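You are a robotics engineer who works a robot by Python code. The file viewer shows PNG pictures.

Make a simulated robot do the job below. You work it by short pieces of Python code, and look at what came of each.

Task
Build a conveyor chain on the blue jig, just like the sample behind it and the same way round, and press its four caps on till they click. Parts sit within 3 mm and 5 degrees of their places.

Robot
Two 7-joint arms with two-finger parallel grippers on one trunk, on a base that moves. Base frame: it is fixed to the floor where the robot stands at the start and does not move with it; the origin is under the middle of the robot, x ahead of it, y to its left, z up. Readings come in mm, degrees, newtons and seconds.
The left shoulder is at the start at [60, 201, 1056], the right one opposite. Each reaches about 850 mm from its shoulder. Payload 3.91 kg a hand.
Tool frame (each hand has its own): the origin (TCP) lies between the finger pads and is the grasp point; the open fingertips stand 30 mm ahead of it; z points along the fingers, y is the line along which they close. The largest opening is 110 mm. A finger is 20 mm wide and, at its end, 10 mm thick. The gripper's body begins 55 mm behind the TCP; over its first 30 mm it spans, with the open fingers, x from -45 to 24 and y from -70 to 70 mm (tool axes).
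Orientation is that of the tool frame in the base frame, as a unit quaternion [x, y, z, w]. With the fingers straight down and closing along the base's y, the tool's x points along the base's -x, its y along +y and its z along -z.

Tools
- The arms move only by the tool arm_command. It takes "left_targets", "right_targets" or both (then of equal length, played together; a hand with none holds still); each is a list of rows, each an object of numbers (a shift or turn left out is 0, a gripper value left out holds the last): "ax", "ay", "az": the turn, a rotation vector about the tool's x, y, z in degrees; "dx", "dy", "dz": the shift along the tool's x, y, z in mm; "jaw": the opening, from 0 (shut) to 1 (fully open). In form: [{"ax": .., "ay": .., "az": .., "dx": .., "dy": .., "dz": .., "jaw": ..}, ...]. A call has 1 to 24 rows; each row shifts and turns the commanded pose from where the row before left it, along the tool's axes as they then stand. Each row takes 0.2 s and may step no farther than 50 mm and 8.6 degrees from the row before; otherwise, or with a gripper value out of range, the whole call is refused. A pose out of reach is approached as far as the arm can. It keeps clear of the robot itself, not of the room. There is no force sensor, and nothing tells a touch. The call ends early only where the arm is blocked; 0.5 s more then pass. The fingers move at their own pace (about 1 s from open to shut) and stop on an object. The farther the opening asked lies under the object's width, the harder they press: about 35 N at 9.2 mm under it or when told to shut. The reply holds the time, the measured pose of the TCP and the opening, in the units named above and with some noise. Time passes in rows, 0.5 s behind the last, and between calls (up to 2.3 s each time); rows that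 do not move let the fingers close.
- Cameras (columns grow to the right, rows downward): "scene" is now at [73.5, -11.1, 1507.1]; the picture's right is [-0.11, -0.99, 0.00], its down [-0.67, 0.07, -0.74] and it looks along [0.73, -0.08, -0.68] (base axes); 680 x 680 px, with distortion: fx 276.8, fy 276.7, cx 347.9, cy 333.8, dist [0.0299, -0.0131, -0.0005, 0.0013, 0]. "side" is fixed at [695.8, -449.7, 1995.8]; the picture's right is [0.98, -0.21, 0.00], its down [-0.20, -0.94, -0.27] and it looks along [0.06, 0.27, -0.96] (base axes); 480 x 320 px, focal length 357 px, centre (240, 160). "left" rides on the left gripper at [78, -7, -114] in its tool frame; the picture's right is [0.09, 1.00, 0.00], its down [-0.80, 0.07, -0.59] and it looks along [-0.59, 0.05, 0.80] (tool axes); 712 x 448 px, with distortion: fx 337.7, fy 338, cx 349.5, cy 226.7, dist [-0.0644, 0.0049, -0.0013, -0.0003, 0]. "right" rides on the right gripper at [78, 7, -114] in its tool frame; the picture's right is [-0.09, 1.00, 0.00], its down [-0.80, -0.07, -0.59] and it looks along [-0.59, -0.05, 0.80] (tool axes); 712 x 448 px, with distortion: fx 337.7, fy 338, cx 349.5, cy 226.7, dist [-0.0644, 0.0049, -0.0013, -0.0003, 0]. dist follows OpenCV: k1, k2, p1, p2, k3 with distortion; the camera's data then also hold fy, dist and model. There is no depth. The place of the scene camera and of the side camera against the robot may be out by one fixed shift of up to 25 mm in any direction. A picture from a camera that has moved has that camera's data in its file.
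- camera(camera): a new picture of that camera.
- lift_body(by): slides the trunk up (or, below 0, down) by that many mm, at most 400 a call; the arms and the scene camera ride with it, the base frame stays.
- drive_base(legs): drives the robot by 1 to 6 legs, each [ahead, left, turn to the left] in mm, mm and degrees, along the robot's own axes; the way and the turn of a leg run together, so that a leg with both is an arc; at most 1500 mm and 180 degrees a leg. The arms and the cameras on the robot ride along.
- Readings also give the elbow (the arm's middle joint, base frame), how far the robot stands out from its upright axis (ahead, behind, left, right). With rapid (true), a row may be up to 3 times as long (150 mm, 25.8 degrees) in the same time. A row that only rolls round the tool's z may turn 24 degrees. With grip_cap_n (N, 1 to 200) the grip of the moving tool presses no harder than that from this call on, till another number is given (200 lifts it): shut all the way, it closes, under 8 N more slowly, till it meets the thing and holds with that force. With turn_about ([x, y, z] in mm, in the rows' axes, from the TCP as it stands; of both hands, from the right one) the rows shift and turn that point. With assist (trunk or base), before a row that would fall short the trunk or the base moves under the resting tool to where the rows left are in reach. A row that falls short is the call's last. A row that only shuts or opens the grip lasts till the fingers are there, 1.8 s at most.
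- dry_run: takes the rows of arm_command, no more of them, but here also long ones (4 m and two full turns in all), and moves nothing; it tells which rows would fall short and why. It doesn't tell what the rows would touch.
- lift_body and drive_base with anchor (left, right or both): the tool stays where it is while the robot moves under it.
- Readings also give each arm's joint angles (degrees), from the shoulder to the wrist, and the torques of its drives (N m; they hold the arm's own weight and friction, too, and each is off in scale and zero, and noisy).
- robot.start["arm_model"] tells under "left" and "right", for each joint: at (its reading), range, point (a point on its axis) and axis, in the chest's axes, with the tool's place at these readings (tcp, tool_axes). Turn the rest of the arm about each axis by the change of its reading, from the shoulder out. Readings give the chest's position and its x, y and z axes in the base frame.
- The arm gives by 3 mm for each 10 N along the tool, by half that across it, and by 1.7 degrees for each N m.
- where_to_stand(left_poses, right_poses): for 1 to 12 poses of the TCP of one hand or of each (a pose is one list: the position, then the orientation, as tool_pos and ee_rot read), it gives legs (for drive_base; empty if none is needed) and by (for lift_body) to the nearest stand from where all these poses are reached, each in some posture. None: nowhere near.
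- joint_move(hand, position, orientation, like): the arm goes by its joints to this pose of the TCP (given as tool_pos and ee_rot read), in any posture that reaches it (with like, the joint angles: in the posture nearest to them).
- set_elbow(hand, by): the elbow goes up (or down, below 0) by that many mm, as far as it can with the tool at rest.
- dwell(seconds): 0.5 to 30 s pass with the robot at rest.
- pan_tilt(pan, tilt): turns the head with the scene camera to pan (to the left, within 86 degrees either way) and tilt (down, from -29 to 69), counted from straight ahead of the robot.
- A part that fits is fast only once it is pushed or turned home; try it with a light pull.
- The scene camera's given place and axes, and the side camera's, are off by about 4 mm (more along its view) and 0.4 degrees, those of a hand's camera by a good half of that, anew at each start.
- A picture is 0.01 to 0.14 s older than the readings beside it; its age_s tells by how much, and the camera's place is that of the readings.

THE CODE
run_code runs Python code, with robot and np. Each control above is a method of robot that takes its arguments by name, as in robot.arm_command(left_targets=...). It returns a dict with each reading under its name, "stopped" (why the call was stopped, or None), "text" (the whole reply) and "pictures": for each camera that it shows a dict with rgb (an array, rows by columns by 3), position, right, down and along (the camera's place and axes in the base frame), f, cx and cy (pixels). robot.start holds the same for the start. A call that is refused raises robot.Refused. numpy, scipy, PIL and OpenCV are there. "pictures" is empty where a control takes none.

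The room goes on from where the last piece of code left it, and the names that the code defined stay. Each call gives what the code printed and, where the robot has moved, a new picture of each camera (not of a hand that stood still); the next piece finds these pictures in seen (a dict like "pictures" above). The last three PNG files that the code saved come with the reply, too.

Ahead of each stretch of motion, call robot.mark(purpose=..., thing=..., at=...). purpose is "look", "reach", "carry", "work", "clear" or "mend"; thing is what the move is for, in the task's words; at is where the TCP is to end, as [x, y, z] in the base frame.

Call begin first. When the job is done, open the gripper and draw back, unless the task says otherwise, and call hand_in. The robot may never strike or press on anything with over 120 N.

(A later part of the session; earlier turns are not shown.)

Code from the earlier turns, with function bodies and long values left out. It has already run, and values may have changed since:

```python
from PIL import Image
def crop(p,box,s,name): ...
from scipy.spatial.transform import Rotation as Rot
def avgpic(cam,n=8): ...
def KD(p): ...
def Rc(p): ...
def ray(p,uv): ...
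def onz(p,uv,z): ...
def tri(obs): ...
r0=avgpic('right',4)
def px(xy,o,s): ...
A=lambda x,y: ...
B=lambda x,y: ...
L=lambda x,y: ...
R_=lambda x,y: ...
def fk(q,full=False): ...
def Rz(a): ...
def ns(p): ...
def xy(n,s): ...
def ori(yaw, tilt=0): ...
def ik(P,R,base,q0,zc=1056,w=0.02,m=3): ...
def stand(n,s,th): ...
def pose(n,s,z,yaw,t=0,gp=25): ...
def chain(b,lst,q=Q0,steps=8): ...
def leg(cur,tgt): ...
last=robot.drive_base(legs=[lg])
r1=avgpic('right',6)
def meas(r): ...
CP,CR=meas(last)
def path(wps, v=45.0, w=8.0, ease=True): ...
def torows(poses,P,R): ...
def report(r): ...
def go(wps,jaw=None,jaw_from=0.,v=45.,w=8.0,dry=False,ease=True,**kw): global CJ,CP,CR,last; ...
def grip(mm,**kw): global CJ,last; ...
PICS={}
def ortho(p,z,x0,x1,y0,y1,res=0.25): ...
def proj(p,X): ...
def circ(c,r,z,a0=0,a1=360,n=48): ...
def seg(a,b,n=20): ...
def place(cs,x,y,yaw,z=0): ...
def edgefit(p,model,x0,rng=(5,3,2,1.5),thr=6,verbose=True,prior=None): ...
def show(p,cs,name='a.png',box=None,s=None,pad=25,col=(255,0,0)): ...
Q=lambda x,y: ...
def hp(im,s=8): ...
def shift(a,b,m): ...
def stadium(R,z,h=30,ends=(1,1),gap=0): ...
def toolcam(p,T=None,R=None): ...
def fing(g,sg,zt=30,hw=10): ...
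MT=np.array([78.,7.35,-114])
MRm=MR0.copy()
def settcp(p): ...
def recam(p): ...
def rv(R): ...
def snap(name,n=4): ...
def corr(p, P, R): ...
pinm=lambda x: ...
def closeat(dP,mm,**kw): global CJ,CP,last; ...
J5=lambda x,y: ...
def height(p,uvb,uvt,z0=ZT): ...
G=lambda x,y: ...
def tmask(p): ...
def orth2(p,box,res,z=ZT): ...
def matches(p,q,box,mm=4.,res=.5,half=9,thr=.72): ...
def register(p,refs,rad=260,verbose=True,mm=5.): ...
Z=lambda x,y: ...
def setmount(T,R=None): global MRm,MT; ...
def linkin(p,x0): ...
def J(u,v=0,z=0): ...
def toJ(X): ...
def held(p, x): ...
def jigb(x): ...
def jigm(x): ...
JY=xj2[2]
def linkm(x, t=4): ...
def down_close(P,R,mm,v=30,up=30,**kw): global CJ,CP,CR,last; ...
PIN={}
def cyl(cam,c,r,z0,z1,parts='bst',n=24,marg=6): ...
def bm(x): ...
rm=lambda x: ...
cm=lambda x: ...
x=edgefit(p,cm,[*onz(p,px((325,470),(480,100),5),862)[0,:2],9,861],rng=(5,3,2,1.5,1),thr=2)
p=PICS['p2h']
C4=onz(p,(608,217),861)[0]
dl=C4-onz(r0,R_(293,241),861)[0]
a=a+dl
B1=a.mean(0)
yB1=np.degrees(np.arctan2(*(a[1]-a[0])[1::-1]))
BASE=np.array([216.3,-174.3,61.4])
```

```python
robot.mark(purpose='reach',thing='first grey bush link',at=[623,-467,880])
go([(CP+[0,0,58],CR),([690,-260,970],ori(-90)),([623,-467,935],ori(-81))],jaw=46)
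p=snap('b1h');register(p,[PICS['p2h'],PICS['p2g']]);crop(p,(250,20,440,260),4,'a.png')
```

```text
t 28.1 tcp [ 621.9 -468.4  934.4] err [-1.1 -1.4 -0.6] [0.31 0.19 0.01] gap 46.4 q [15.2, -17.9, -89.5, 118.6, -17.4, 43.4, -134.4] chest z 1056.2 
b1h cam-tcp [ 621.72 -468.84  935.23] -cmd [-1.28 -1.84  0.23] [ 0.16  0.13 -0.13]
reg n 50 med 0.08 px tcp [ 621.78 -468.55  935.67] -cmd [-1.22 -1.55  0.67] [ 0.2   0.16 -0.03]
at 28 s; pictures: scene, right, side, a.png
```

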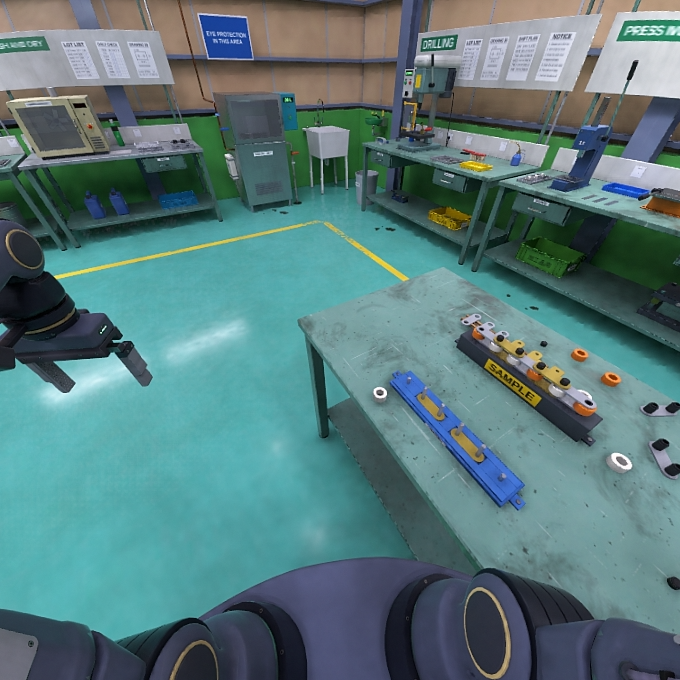

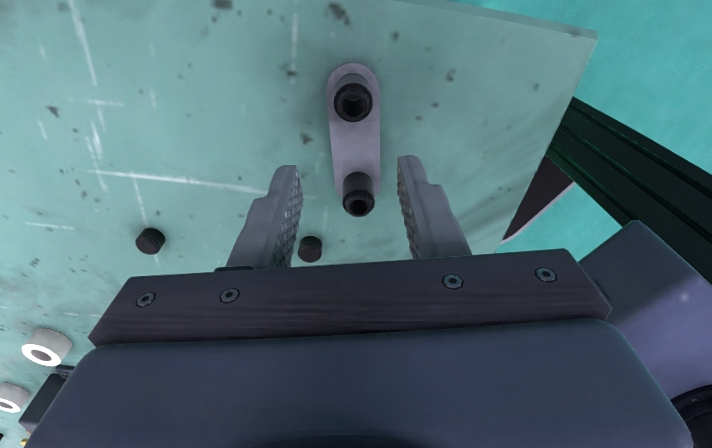

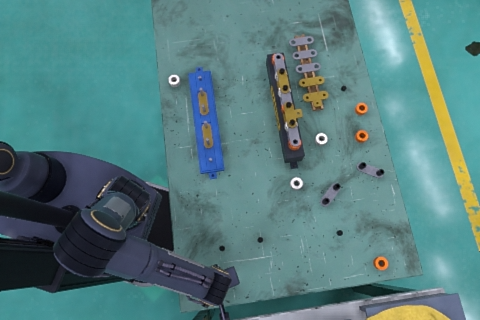

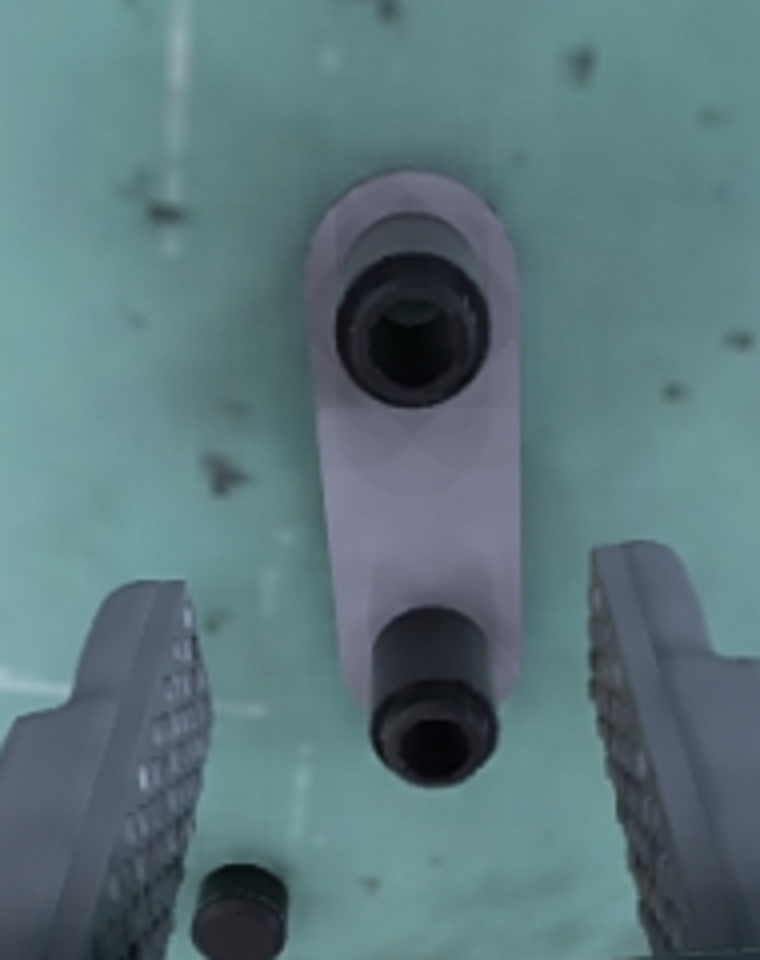

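```python
def bright(p,g=0.5):
    q=dict(p);q['rgb']=(255*(p['rgb']/255.)**g).astype(np.uint8);return q
def bushcs(cam,rb=9.75,hs=26,rn=7.9,ht=30.3,ri=5.5,full=True):
    # local frame: origin at plate underside centre; cam in that frame
    cs=[seg([-30,15*s,4],[30,15*s,4],24) for s in(-1,1)]+[circ((30,0),15,4,-88,88,30)]
    for u in(30,-30):
        c=np.array([u,0.]);cs+=cyl(cam,c,rb,4,hs,'b')+[circ(c,ri,ht,n=30)]
    cs+=[circ((30,0),rb,hs,0,352,40)]+cyl(cam,np.array([-30.,0]),rb,4,hs,'s')
    return cs
def bl(x):
    cam=Rz(-x[2])@(p['position']-[x[0],x[1],x[3]]);return place(bushcs(cam,x[4],x[5],7.9,x[6],x[7]),x[0],x[1],x[2],x[3])
x=edgefit(bright(p),bl,[617.5,-466,-81,850,9.75,26,30.3,5.5],rng=(8,4,2,1.5,1),thr=2);show(bright(p),bl(x),'a.png',pad=10)
crop(bright(p,.4),(325,65,381,130),14,'b.png')
```

```text
fit [ 616.73 -461.69  -82.24  853.46   10.89    4.33   21.82    6.46] n 185/250 med|e| 0.17 px
at 28 s; pictures: a.png, b.png
```

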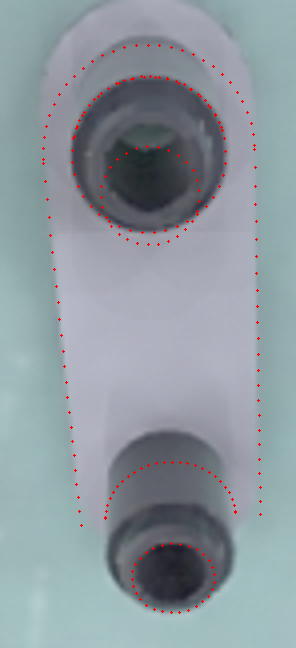

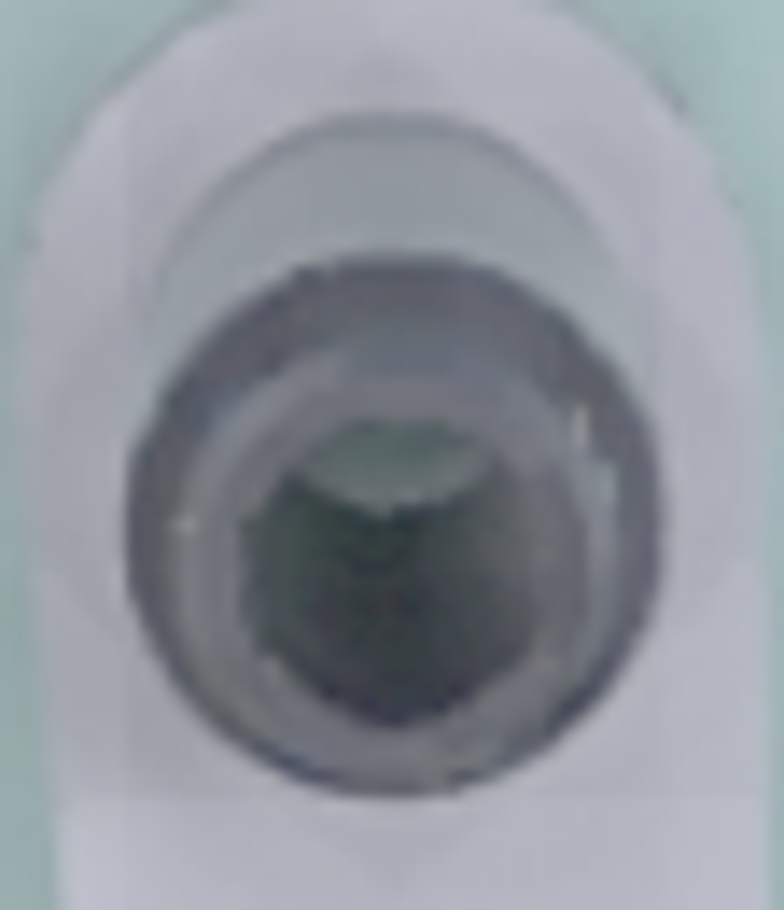

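```python
def two(p,uvn,uvf,z):
    a=onz(p,[uvn,uvf],z);d=a[0]-a[1];print('pitch',np.linalg.norm(d).round(2));return [*a.mean(0)[:2],np.degrees(np.arctan2(d[1],d[0]))]
x0=two(p,px((412,343),(250,20),4),px((435,747),(250,20),4),880.3)
def bl(x):
    cam=Rz(-x[2])@(p['position']-[x[0],x[1],850]);return place(bushcs(cam,x[3],x[4],7.9,x[5],x[6]),x[0],x[1],x[2],850)
x=edgefit(bright(p),bl,[*x0,9.75,26,30.3,5.5],rng=(2,1.5,1),thr=2);show(bright(p),bl(x),'a.png',pad=10);xB1=x
```

```text
pitch 60.65
fit [ 617.59 -467.22  -82.61    9.83   26.75   31.98    5.24] n 242/250 med|e| 0.20 px
at 28 s; pictures: a.png
```

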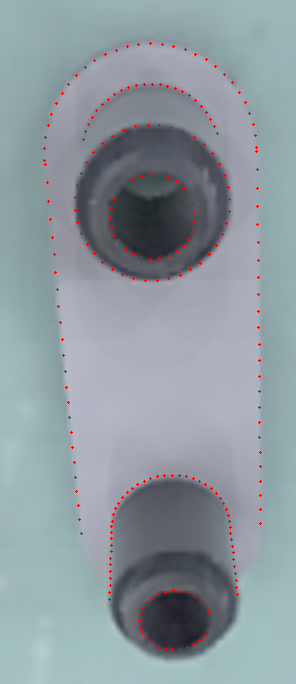

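```python
P,R=corr(p,[xB1[0],xB1[1],880.5],ori(xB1[2]))
down_close(P,R,18)
assert 26<last['right_finger_gap']<32
p=snap('b1g');register(p,[PICS['b1h']])
def heldfit(p,csf,x0,rng=(3,2,1.5,1),g=.5,w=(0,0,0,0,0,0),thr=2):
    # part frame -> tool frame: T(x0..2) * flip * Rz(yaw)Ry(pitch)Rx(roll); tool z is down
    q=bright(toolcam(p,MT,MRm),g);x0=np.array(x0,float)
    def m(x):
        Rm=inR(x);cam=Rm.T@(MT-x[:3]);return [c@Rm.T+x[:3] for c in csf(cam)]
    x=edgefit(q,m,x0,rng=rng,thr=thr,prior=lambda x:(x-x0)*np.array(w));return x,q,m
def inR(x): return np.diag([1,-1,-1.])@Rot.from_euler('ZYX',x[3:6],degrees=True).as_matrix()
BC=lambda cam:bushcs(cam,9.83,26.75,7.9,31.9,5.27)
xg,q,m=heldfit(p,BC,[0,0,30.5,0,0,0]);show(q,m(xg),'a.png',pad=20)
robot.mark(purpose='carry',thing='first grey bush link',at=J(-120,0,897).round().tolist())
R=ori(JY)
go([(CP+[3,6,50],CR),([690,-250,975],ori(-88)),(J(-20,0,980),R),(J(-120,0,962)-[1,-1.5,0],R)])
p=snap('b1j');register(p,[PICS['p1j'],PICS['p1k'],r1])
xh,q,m=heldfit(p,BC,xg);show(q,m(xh),'b.png',pad=40)
```

```text
t 29.9 tcp [ 618.3 -466.2  881.5] err [-0.5 -0.5  1.7] [ 0.2   0.16 -0.04] gap 29.3 q [-5.5, -22.2, -109.7, 121.6, -26.7, 33.5, -125.0] chest z 1056.2 
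b1g cam-tcp [ 618.21 -466.86  881.59] -cmd [-0.61 -1.18  1.76] [ 0.05  0.25 -0.  ]
reg n 42 med 0.10 px tcp [ 617.68 -465.93  881.6 ] -cmd [-1.14 -0.26  1.77] [0.1  0.23 0.01]
fit [ 2.68  0.11 28.16 -0.06 -1.69  0.18] n 162/250 med|e| 0.31 px
t 34.5 tcp [679.5 169.9 962. ] err [-0.9 -0.9  0. ] [ 0.08 -0.08  0.15] gap 29.3 q [3.5, 34.7, 5.2, 86.0, -26.3, 62.3, -11.5] chest z 1057.9 
b1j cam-tcp [678.8  168.93 964.01] -cmd [-1.58 -1.84  2.01] [-0.07 -0.02  0.2 ]
reg n 130 med 0.15 px tcp [680.35 168.26 962.29] -cmd [-0.03 -2.51  0.29] [-0.03 -0.01  0.21]
fit [ 1.51 -0.07 30.43  0.04  0.81  0.21] n 216/250 med|e| 0.20 px
at 35 s; pictures: scene, right, side, a.png, b.png
```

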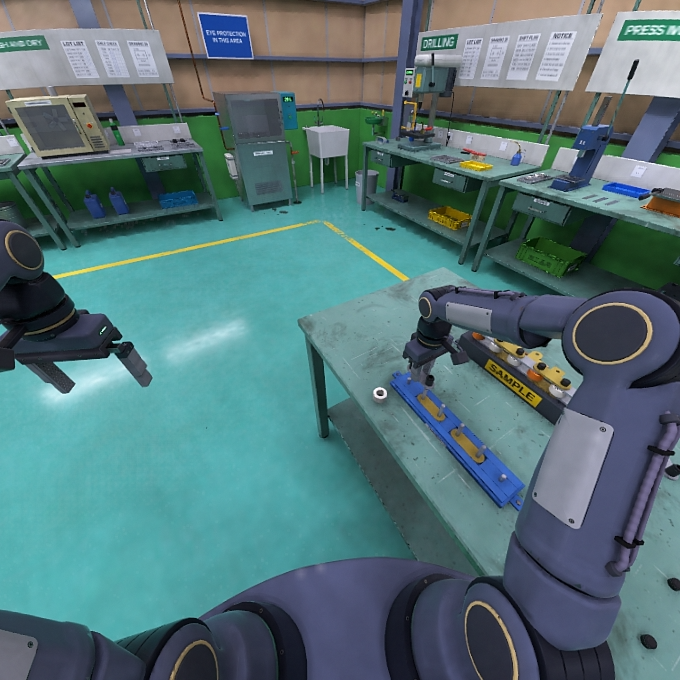

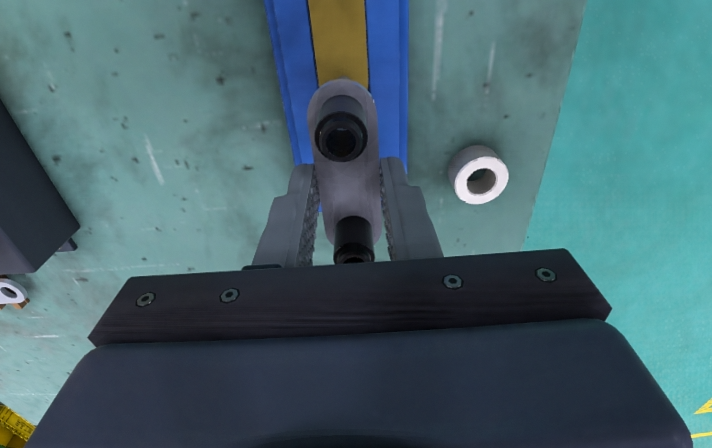

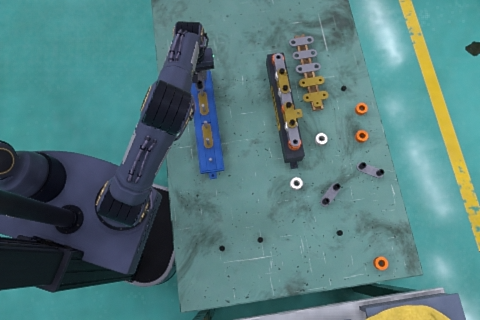

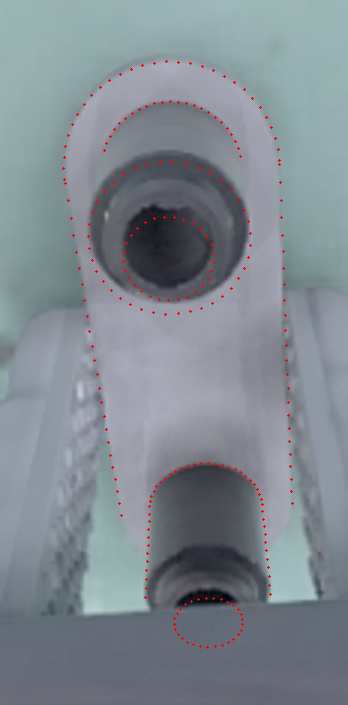

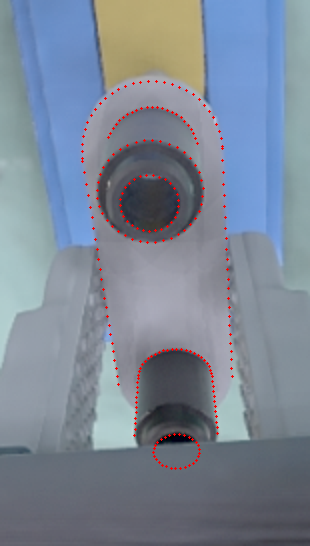

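```python
def BC(cam):
    rb,hs,ht,ri=9.83,26.75,31.9,5.27
    cs=[seg([8,15*s,4],[30,15*s,4],14) for s in(-1,1)]+[seg([-30,15*s,4],[-14,15*s,4],10) for s in(-1,1)]+[circ((30,0),15,4,-88,-55,8),circ((30,0),15,4,55,88,8),circ((30,0),15,0,-30,30,16)]
    cs+=cyl(cam,np.array([30,0.]),rb,4,hs,'b',marg=25)+cyl(cam,np.array([-30,0.]),rb,4,18,'bs')+[circ((30,0),ri,ht,n=30),circ((30,0),rb,hs,0,352,40)]+cyl(cam,np.array([-30,0.]),rb,hs,hs,'b',marg=25)
    return cs
xg,q,m=heldfit(PICS['b1g'],BC,[1.3,0,31.4,0,0,0],rng=(1.5,1,1));a=show(q,m(xg),box=(295,70,395,270),s=6)
xh,q,m=heldfit(p,BC,[1.3,0,31.4,0,0,0],rng=(1.5,1,1));b=show(q,m(xh),box=(295,70,395,270),s=6);Image.fromarray(np.hstack([a,b])).save('a.png')
```

```text
fit [ 1.73 -0.06 30.2   0.11  0.71  0.37] n 229/246 med|e| 0.17 px
fit [ 1.72 -0.04 30.04  0.06  0.75  0.22] n 231/246 med|e| 0.21 px
at 35 s; pictures: a.png
```

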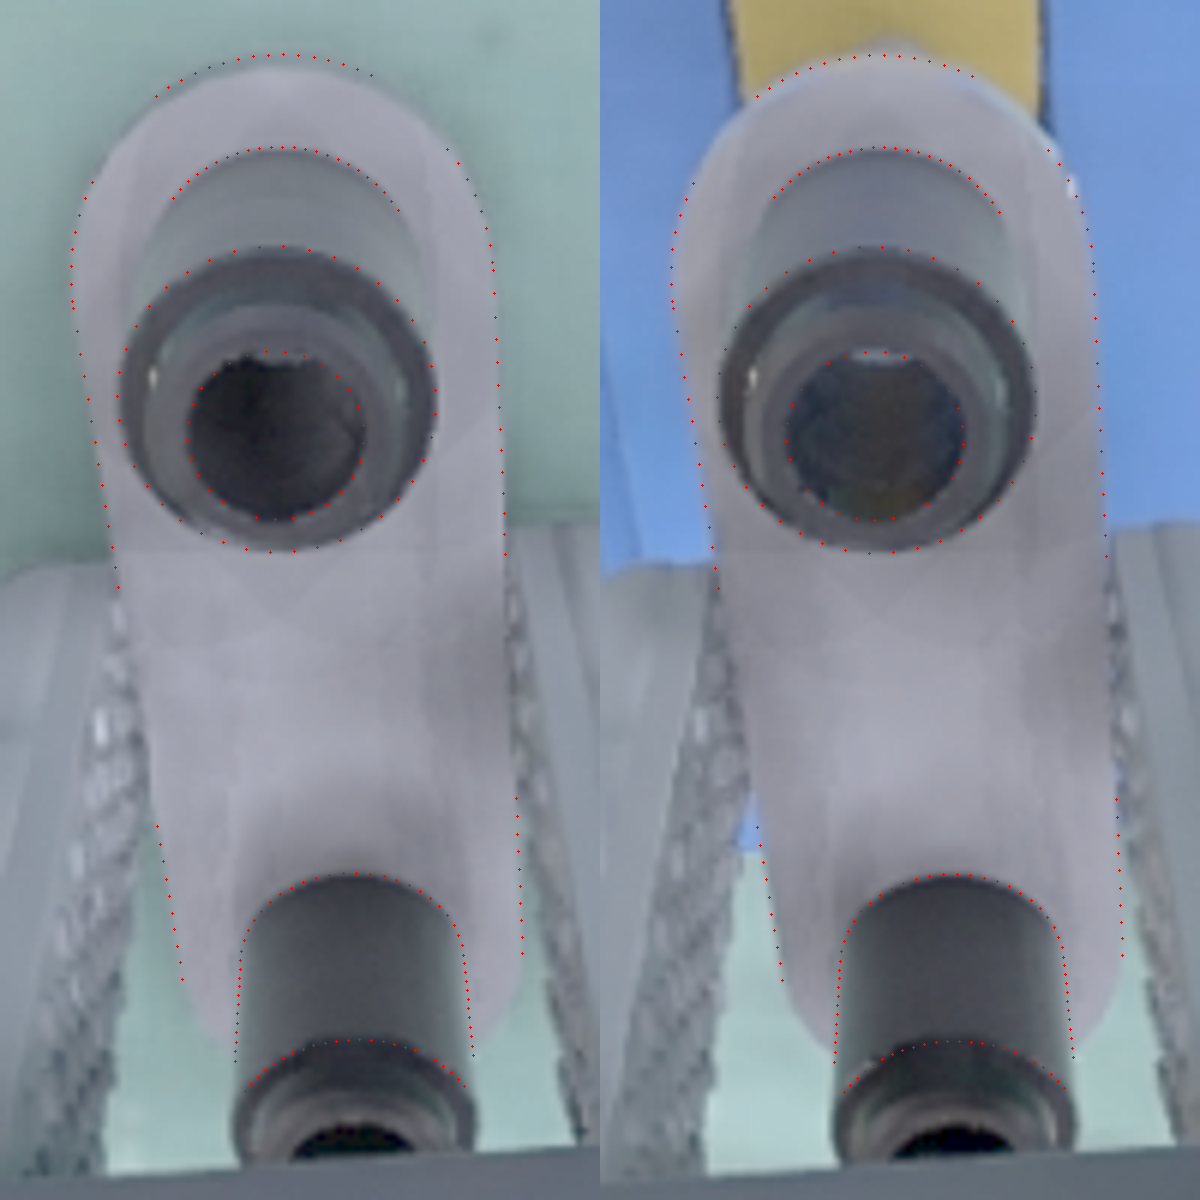

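```python
def tablefit(p,csf,x0,z=850.,rng=(1.5,1,1),g=.5,thr=2):
    def m(x):
        cam=Rz(-x[2])@(p['position']-[x[0],x[1],z]);return place(csf(cam),x[0],x[1],x[2],z)
    return edgefit(bright(p,g),m,x0,rng=rng,thr=thr),m
def inhand(p,x,z=850.): return p['TR'].T@(np.r_[x[:2],z]-p['TP']),p['TR'].T@Rz(x[2])
def aim(H,c,yaw):   # TCP pose that puts the held part's origin at c with this yaw
    R=Rz(yaw)@H[1].T;return np.array(c,float)-R@H[0],R
def where(p,H,pts=((-30,0,0),(30,0,0))): return np.array([held(p,H[0]+H[1]@np.array(a,float)) for a in pts]).round(2)
x,m=tablefit(PICS['b1g'],BC,xB1[:3]);H=inhand(PICS['b1g'],x);print(H[0].round(2),rv(H[1]@np.diag([1,-1,-1.])).round(2))
P,R=corr(p,*aim(H,J(-120.1,0,917),JY));go([(P,R)],v=20)
p=snap('b1k');register(p,[PICS['b1j'],PICS['p1j']]);print(where(p,H))
```

```text
fit [ 617.84 -467.52  -82.33] n 201/246 med|e| 0.26 px
[ 1.54  0.01 31.6 ] [ 0.08 -0.09 -0.24]
t 35.3 tcp [678.2 171.1 950. ] err [-3.4 -2.4  1.7] [-0.03 -0.17  0.2 ] gap 29.3 q [3.7, 36.2, 4.8, 85.9, -26.6, 60.7, -10.9] chest z 1058.0 
b1k cam-tcp [680.9  171.47 949.28] -cmd [-0.67 -2.    0.97] [-0.03 -0.09  0.01]
reg n 102 med 0.13 px tcp [681.51 170.96 949.12] -cmd [-0.06 -2.51  0.8 ] [-0.05 -0.12  0.11]
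[[-150.09    0.07  917.51]
 [ -90.09   -0.03  917.52]]
at 35 s; pictures: scene, right, side
```

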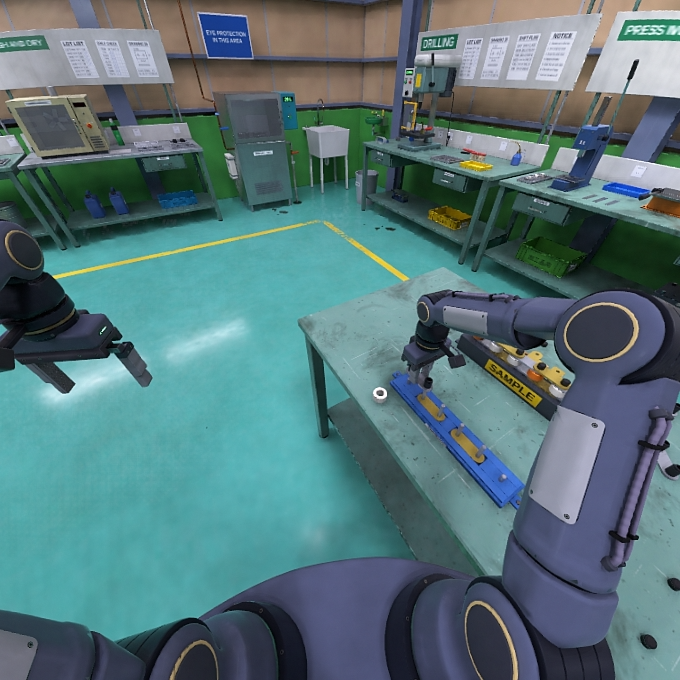

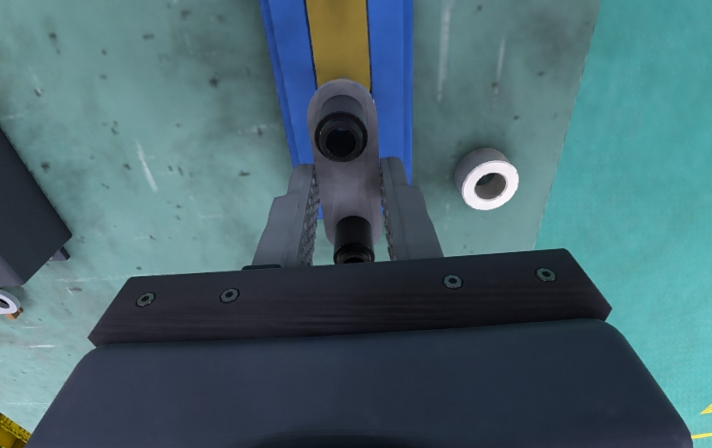

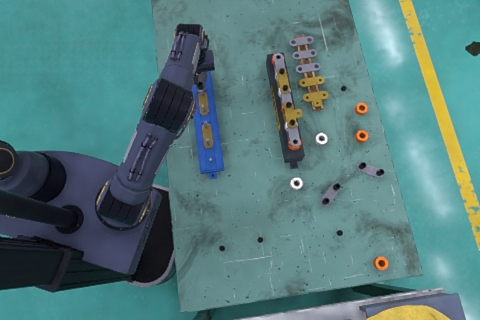

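```python
def slip(p,q,box):
    a=hp(q['rgb'][box[1]:box[3],box[0]:box[2]],5);b=hp(p['rgb'][box[1]:box[3],box[0]:box[2]],5);d,v=shift(a,b,7);return d.round(2),round(float(v),2)
def descend(name,zs,H,cxy,yaw,refs,boxes,pts=((-30,0,0),(30,0,0)),v=14,tol=1.5,relat=True):
    global p
    p0=p
    for i,z in enumerate(zs):
        P,R=corr(p,*aim(H,[cxy[0],cxy[1],z],yaw))
        if i>0 and not relat: P[:2]=CP[:2];R=CR
        go([(P,R)],v=v)
        p=snap(name+str(i),3);register(p,refs+[p0]);w=where(p,H,pts);sl=[slip(p,p0,b) for b in boxes];print(w.tolist(),'slip',sl,last['right_joint torques'])
        if w[:,2].mean()-z>tol or max(abs(s[0]).max() for s in sl)>1.5: print('CHECK');return False
    return True
BOXB=[(310,100,374,170),(326,205,382,258)]
ok=descend('b1d',[903,878,866.6],H,J(-120.1),JY,[PICS['p1k']],BOXB,relat=False)
crop(p,(270,40,420,270),4,'a.png')
```

```text
t 36.1 tcp [680.7 171.6 934.4] err [-0.9 -1.9  0.6] [-0.05 -0.28  0.11] gap 29.3 q [4.1, 37.5, 4.4, 86.6, -27.0, 58.6, -10.7] chest z 1057.9 
b1d0 cam-tcp [680.3  170.62 936.84] -cmd [-1.31 -2.85  3.04] [-0.1  -0.26  0.08]
reg n 77 med 0.11 px tcp [682.09 170.69 934.27] -cmd [ 0.49 -2.78  0.48] [-0.12 -0.24  0.05]
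[[-149.84, 0.67, 902.64], [-89.84, 0.6, 902.7]] slip [(array([ 0.  , -0.09], dtype=float32), 0.96), (array([ 0.11, -0.12], dtype=float32), 0.99)] [-3.74, -20.48, 2.19, -5.54, -0.09, -0.08, 0.01]
t 37.1 tcp [679.8 172.4 910.2] err [-1.8 -1.1  1.1] [-0.21 -0.11  0.27] gap 29.3 q [4.6, 40.1, 3.7, 87.3, -27.7, 55.5, -10.2] chest z 1058.0 
b1d1 cam-tcp [679.36 172.52 910.59] -cmd [-2.25 -0.95  1.46] [-0.19 -0.18  0.07]
reg n 69 med 0.15 px tcp [681.64 171.14 909.76] -cmd [ 0.03 -2.33  0.64] [-0.22 -0.13  0.11]
[[-150.19, 0.1, 878.08], [-90.19, 0.09, 878.25]] slip [(array([-0.06, -2.45], dtype=float32), 0.35), (array([0.14, 0.01], dtype=float32), 0.97)] [-4.24, -20.13, 2.45, -6.15, -0.1, -1.06, 0.05]
CHECK
at 37 s; pictures: scene, right, side, a.png
```

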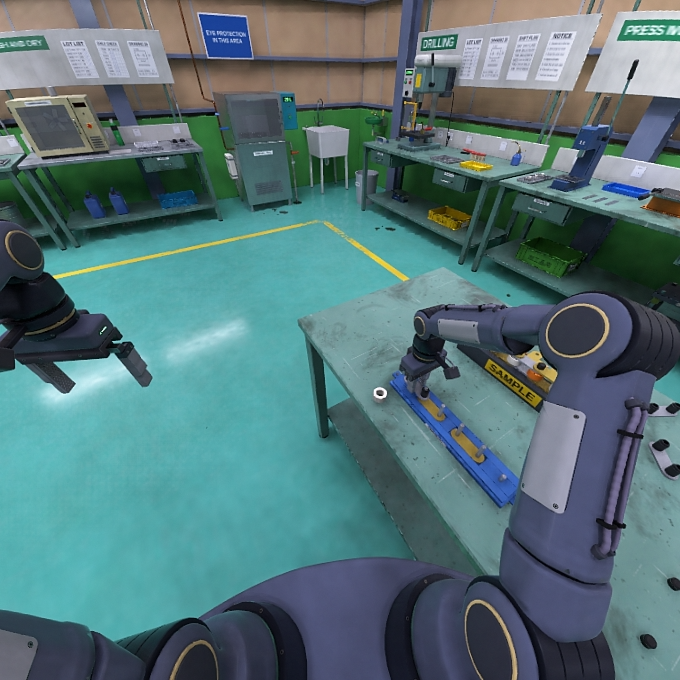

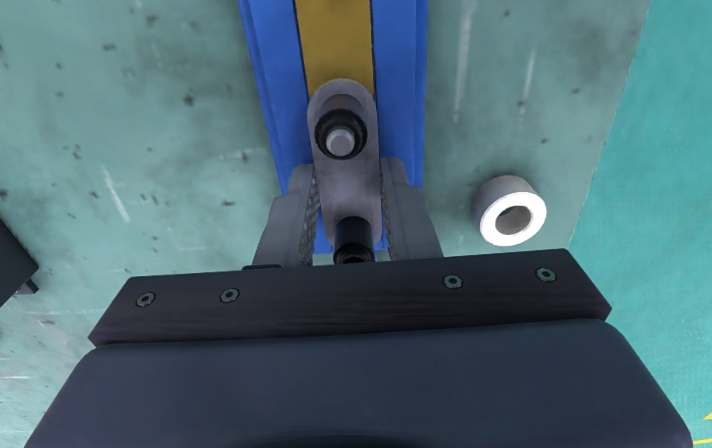

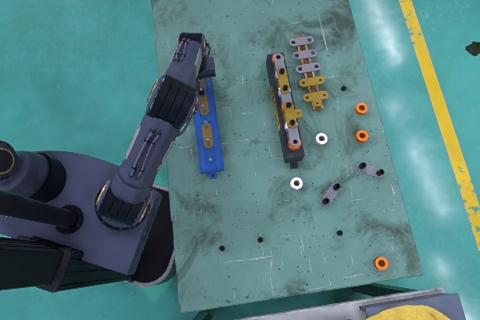

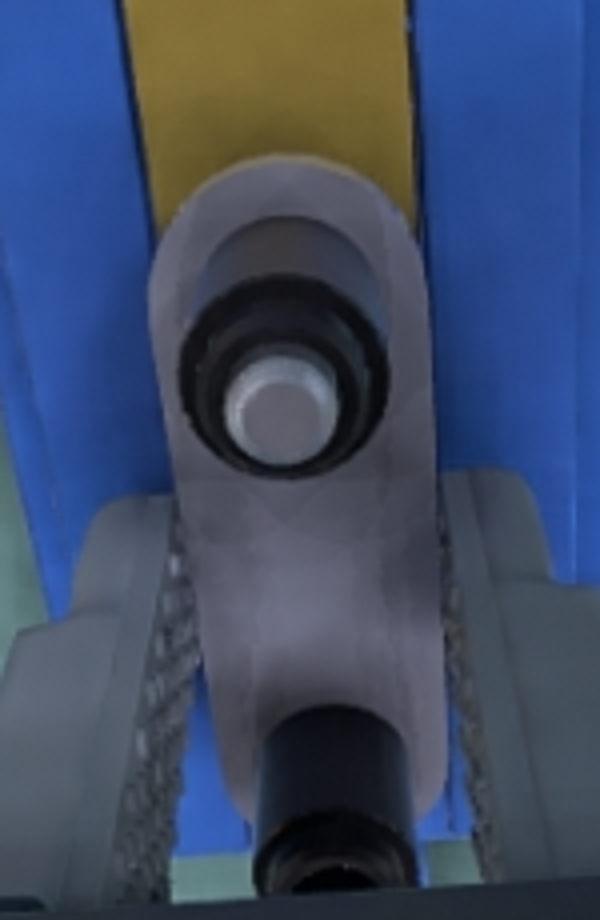

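```python
go([(CP+[0,0,-11.4],CR)],v=12)
p=snap('b1e',3);register(p,[PICS['p1k'],PICS['b1d1']]);print(where(p,H),last['right_joint torques'])
robot.mark(purpose='clear',thing='first grey bush link',at=CP.round().tolist());grip(46)
p=snap('b1m');register(p,[PICS['p1k'],PICS['b1d1']])
x,m=tablefit(p,BC,[*J(-120)[:2],JY],z=866,rng=(2,1.5,1));print(toJ([x[0],x[1],0]).round(2));show(bright(p),m(x),pad=30)
```

```text
t 37.8 tcp [680.7 171.2 897.4] err [-0.9 -2.3 -0.3] [-0.21 -0.11  0.02] gap 29.3 q [4.8, 41.3, 3.3, 87.6, -28.1, 54.0, -9.9] chest z 1058.0 
b1e cam-tcp [680.27 171.26 899.24] -cmd [-1.33 -2.21  1.51] [-0.32 -0.23 -0.02]
reg n 74 med 0.14 px tcp [681.69 171.2  898.26] -cmd [ 0.09 -2.27  0.54] [-0.3  -0.12  0.1 ]
[[-150.21    0.15  866.54]
 [ -90.21    0.14  866.8 ]] [-4.8, -19.67, 2.31, -6.6, -0.04, -0.83, 0.03]
t 38.5 tcp [681.2 173.3 897.2] err [-0.4 -0.2 -0.5] [ 0.04 -0.04  0.02] gap 46.6 q [5.1, 41.2, 3.5, 87.5, -27.8, 53.9, -10.2] chest z 1057.9 
b1m cam-tcp [680.56 172.45 899.23] -cmd [-1.04 -1.02  1.5 ] [0.02 0.07 0.07]
reg n 71 med 0.13 px tcp [681.93 172.29 898.4 ] -cmd [ 0.32 -1.18  0.67] [0.   0.09 0.13]
fit [681.62 169.3  -93.66] n 203/246 med|e| 0.28 px
[-120.04    0.24    0.  ]
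at 39 s; pictures: scene, right, side, a.png
```

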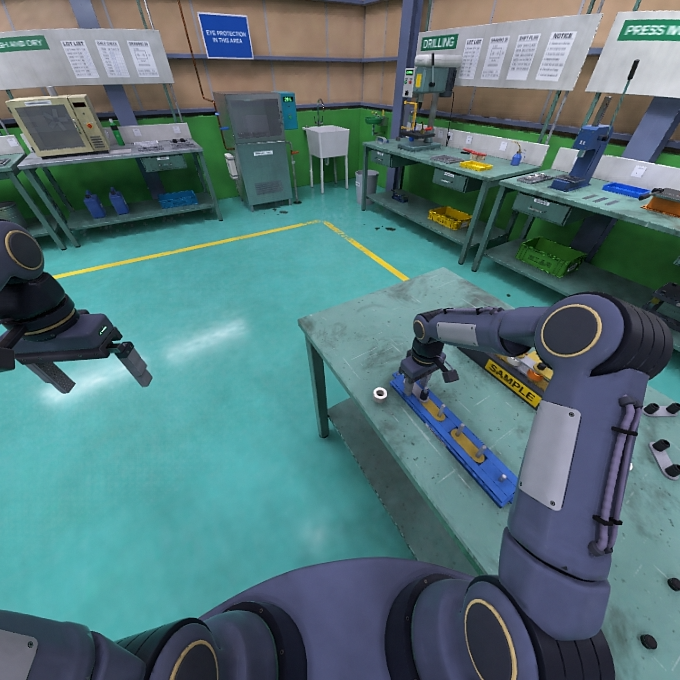

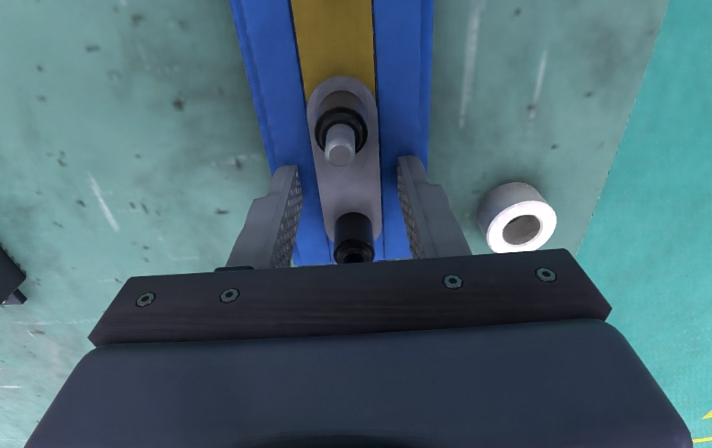

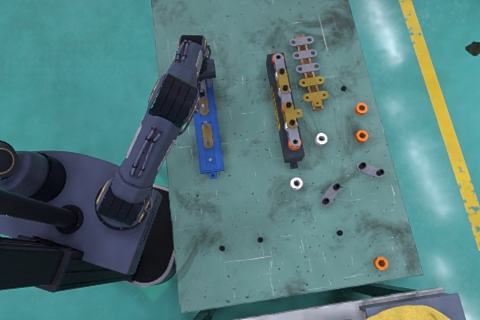

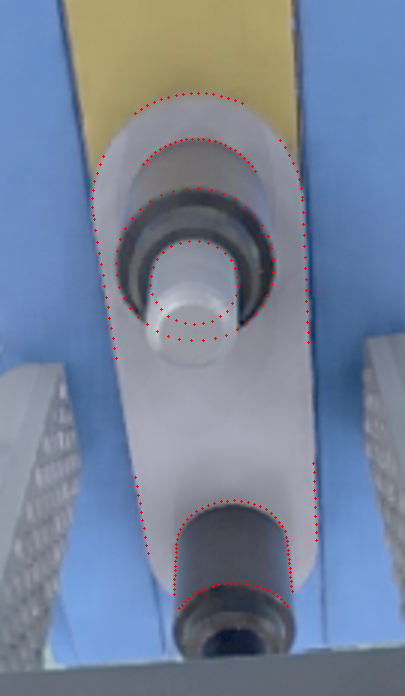

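```python
robot.mark(purpose='reach',thing='second grey bush link',at=[1021,-286,880])
go([(CP+[0,0,60],CR),([820,-170,1005],ori(-120)),([1021.5,-285,935],ori(-141.2))],jaw=46)
p=snap('b2h');register(p,[PICS['p2h'],PICS['p2g'],PICS['p1h']])
BCt=lambda cam:bushcs(cam,9.83,26.9,7.9,31.9,5.27)
xB2,m=tablefit(p,BCt,[1021.3,-285.6,-141.2],rng=(3,2,1.5,1));show(bright(p),m(xB2),pad=20)
```

```text
t 43.0 tcp [1020.2 -286.4  936.3] err [-1.3 -1.4  1.3] [-0.22 -0.08 -0.01] gap 46.6 q [58.4, 44.0, -18.6, 42.2, 6.1, 76.1, -47.6] chest z 1056.7 
b2h cam-tcp [1019.88 -287.68  935.39] -cmd [-1.62 -2.68  0.39] [-0.21 -0.05 -0.15]
reg n 72 med 0.21 px tcp [1021.07 -284.68  935.86] -cmd [-0.43  0.32  0.86] [-0.26 -0.04 -0.06]
fit [1020.8  -286.04 -141.24] n 247/250 med|e| 0.18 px
at 43 s; pictures: scene, right, side, a.png
```

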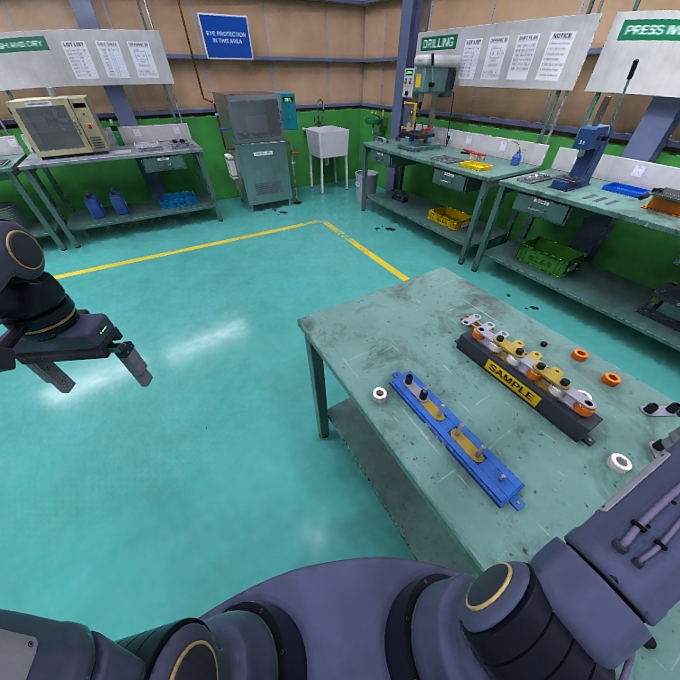

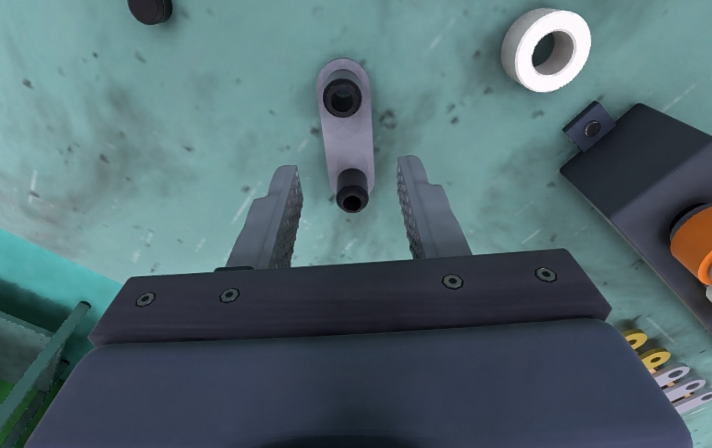

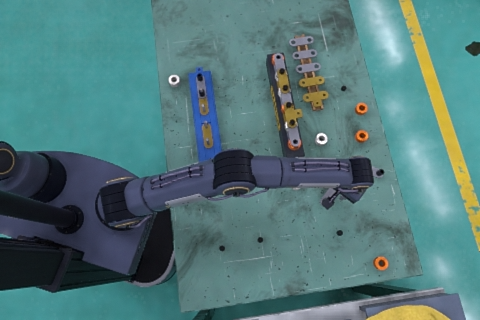

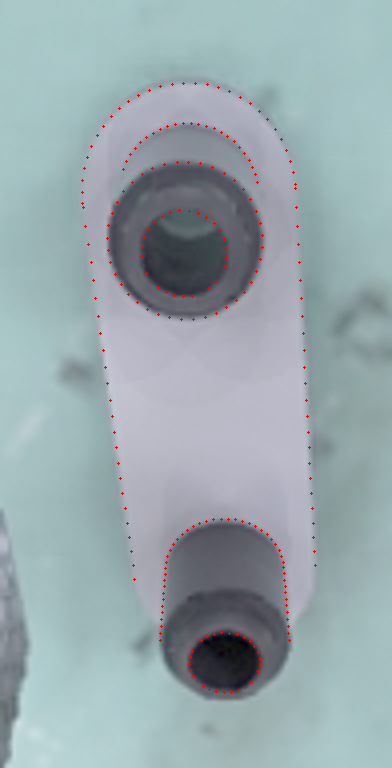

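```python
q=PICS['b1m']
m=lambda x:place([seg([-14,15*s,866],[18,15*s,866],24) for s in(-1,1)]+[circ((-30,0),x[3],912.1)],*x[:3])
x=edgefit(q,m,[*J(-60.1)[:2],JY,4.8],rng=(1.5,1,1));show(q,m(x),'b.png',pad=20)
PIN[2],PIN[3]=[np.r_[(np.r_[x[:2],0]+Rz(x[2])@[u,0,0])[:2],0] for u in(-30,30)];print({k:toJ(v).round(2) for k,v in PIN.items()})
P,R=corr(p,[xB2[0],xB2[1],880.5],ori(xB2[2]))
down_close(P,R,18)
assert 26<last['right_finger_gap']<32
p=snap('b2g');register(p,[PICS['b2h']])
x,m=tablefit(p,BC,xB2,rng=(2,1.5,1));H=inhand(p,x);print(H[0].round(2),rv(H[1]@np.diag([1,-1,-1.])).round(2))
xg,q,m=heldfit(p,BC,[*H[0],0,0,0],rng=(1.5,1,1));show(q,m(xg),'a.png',pad=20)
robot.mark(purpose='carry',thing='second grey bush link',at=J(0,0,897).round().tolist())
P,R=aim(H,J(-0.4,0,921),JY)
go([(CP+[-6,0,50],CR),([820,-190,985],ori(-118)),(J(15,15,975),R),(P+[-.3,1.2,0],R)])
p=snap('b2j');register(p,[PICS['p1j'],PICS['p2j'],r1]);print(where(p,H),[slip(p,PICS['b2g'],b) for b in BOXB])
```

```text
fit [677.71 109.09 -94.16   4.68] n 73/96 med|e| 0.17 px
{2: array([-89.7 ,   0.35,   0.  ]), 3: array([-29.71,  -0.37,   0.  ]), 4: array([29.3 , -0.17,  0.  ]), 5: array([89.3 , -0.15,  0.  ]), 1: array([-150.,    0.,    0.]), 6: array([150.,  -0.,   0.])}
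t 44.9 tcp [1019.6 -286.4  881. ] err [-1.6 -0.   1.4] [ 0.06  0.08 -0.04] gap 29.5 q [59.8, 48.1, -17.7, 44.3, 7.0, 69.9, -48.4] chest z 1056.7 
b2g cam-tcp [1019.4  -288.15  880.4 ] -cmd [-1.84 -1.79  0.76] [ 0.08  0.11 -0.16]
reg n 44 med 0.19 px tcp [1021.02 -286.63  880.43] -cmd [-0.21 -0.26  0.79] [ 0.01  0.07 -0.1 ]
fit [1021.02 -286.55 -141.25] n 235/246 med|e| 0.22 px
[ 0.   -0.09 30.43] [ 0.28  0.09 -0.03]
fit [ 0.03 -0.1  29.76  0.07  0.46  0.52] n 227/246 med|e| 0.13 px
t 48.6 tcp [672.6  51.  952.8] err [-1.3 -0.   1.4] [ 0.07  0.21 -0.06] gap 29.5 q [9.9, 19.1, 1.5, 108.6, -25.5, 52.1, -17.7] chest z 1055.7 
b2j cam-tcp [673.69  50.12 953.32] -cmd [-0.19 -0.93  1.89] [ 0.11  0.12 -0.24]
reg n 140 med 0.14 px tcp [674.54  49.88 952.7 ] -cmd [ 0.65 -1.17  1.26] [ 0.11  0.18 -0.08]
[[-30.51   0.29 922.31]
 [ 29.49   0.21 922.21]] [(array([ 0.08, -0.04], dtype=float32), 0.94), (array([-0.08, -0.15], dtype=float32), 0.94)]
at 49 s; pictures: scene, right, side, b.png, a.png
```

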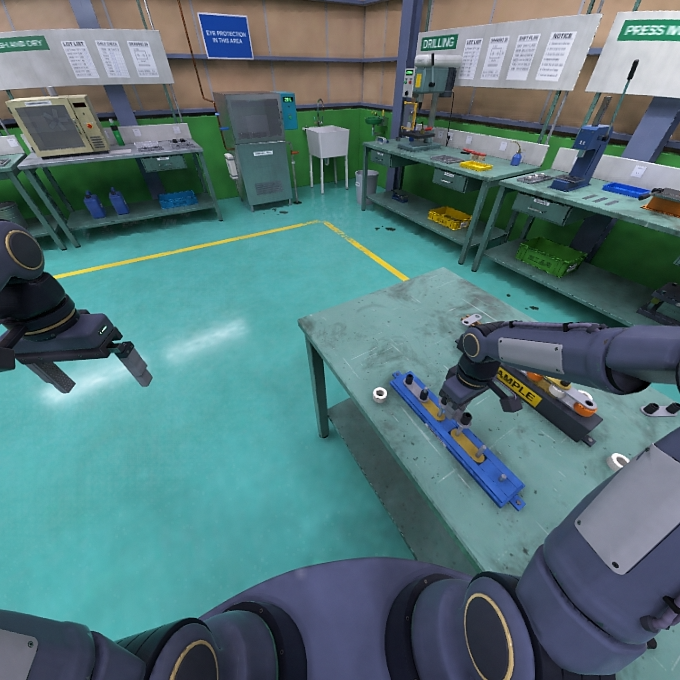

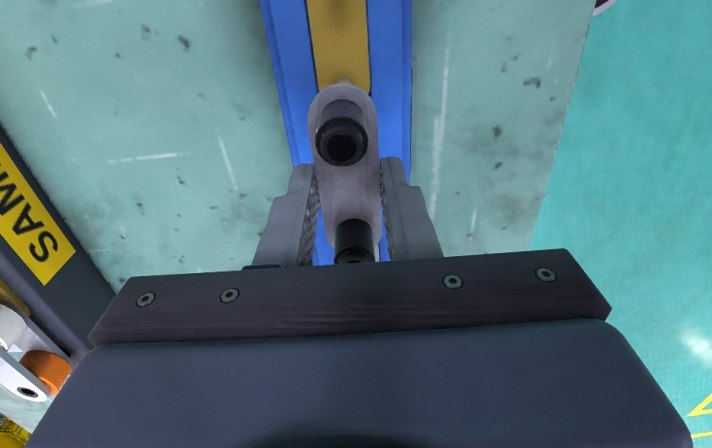

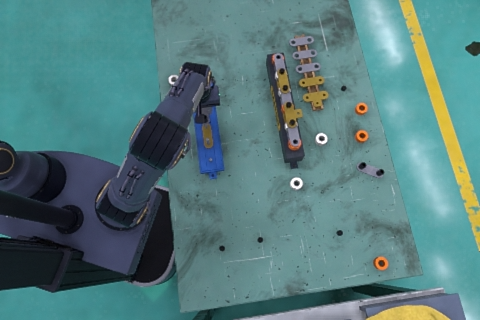

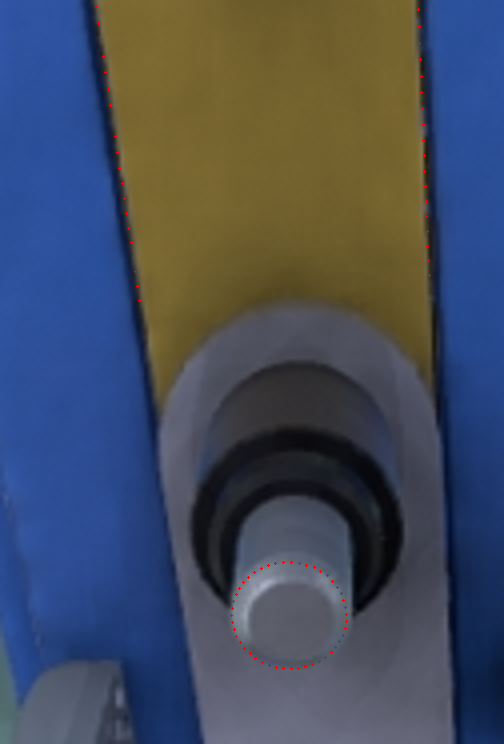

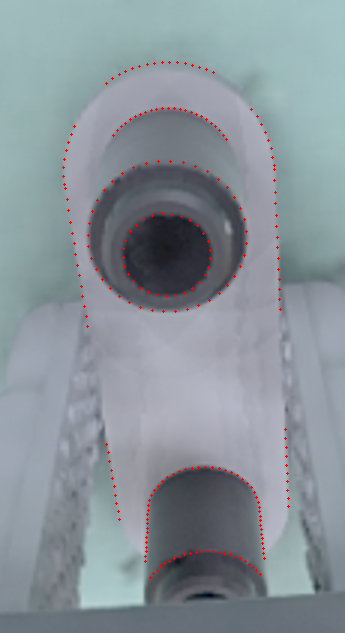

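```python
BOXB=[(312,88,372,118),(326,205,382,258)]
ok=descend('b2d',[906,866.6],H,J(-0.2,-0.3),JY,[PICS['p1k'],PICS['p2k']],BOXB,relat=False)
crop(p,(270,40,420,270),4,'a.png')
```

```text
t 49.5 tcp [673.2  51.1 935.4] err [-0.   0.3  0.2] [-0.25 -0.   -0.06] gap 29.5 q [11.5, 21.3, 2.8, 109.5, -27.8, 49.6, -15.6] chest z 1055.9 
b2d0 cam-tcp [672.51  49.14 934.37] -cmd [-0.71 -1.69 -0.8 ] [-0.23  0.06 -0.26]
reg n 120 med 0.12 px tcp [674.03  50.12 935.09] -cmd [ 0.81 -0.71 -0.08] [-0.25  0.1  -0.13]
[[-30.48, -0.09, 904.48], [29.52, -0.15, 904.84]] slip [(array([ 0.11, -0.  ], dtype=float32), 0.99), (array([-0.  ,  0.06], dtype=float32), 0.98)] [-2.8, -15.71, 2.0, -5.24, -0.09, -0.06, 0.03]
t 50.6 tcp [672.5  51.5 897.9] err [-0.7  0.7  0.8] [-0.08 -0.    0.02] gap 29.5 q [12.2, 26.0, 1.2, 111.0, -30.2, 43.2, -13.9] chest z 1055.9 
b2d1 cam-tcp [671.99  50.45 898.3 ] -cmd [-1.23 -0.38  1.19] [-0.14  0.04 -0.15]
reg n 88 med 0.15 px tcp [674.41  49.77 897.72] -cmd [ 1.19 -1.06  0.61] [-0.16  0.07 -0.1 ]
[[-30.2, 0.31, 867.15], [29.8, 0.29, 867.42]] slip [(array([-0.13,  0.06], dtype=float32), 0.99), (array([ 0.11, -0.01], dtype=float32), 0.97)] [-2.6, -16.94, 1.61, -4.17, -0.04, 0.09, -0.03]
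at 51 s; pictures: scene, right, side, a.png
```

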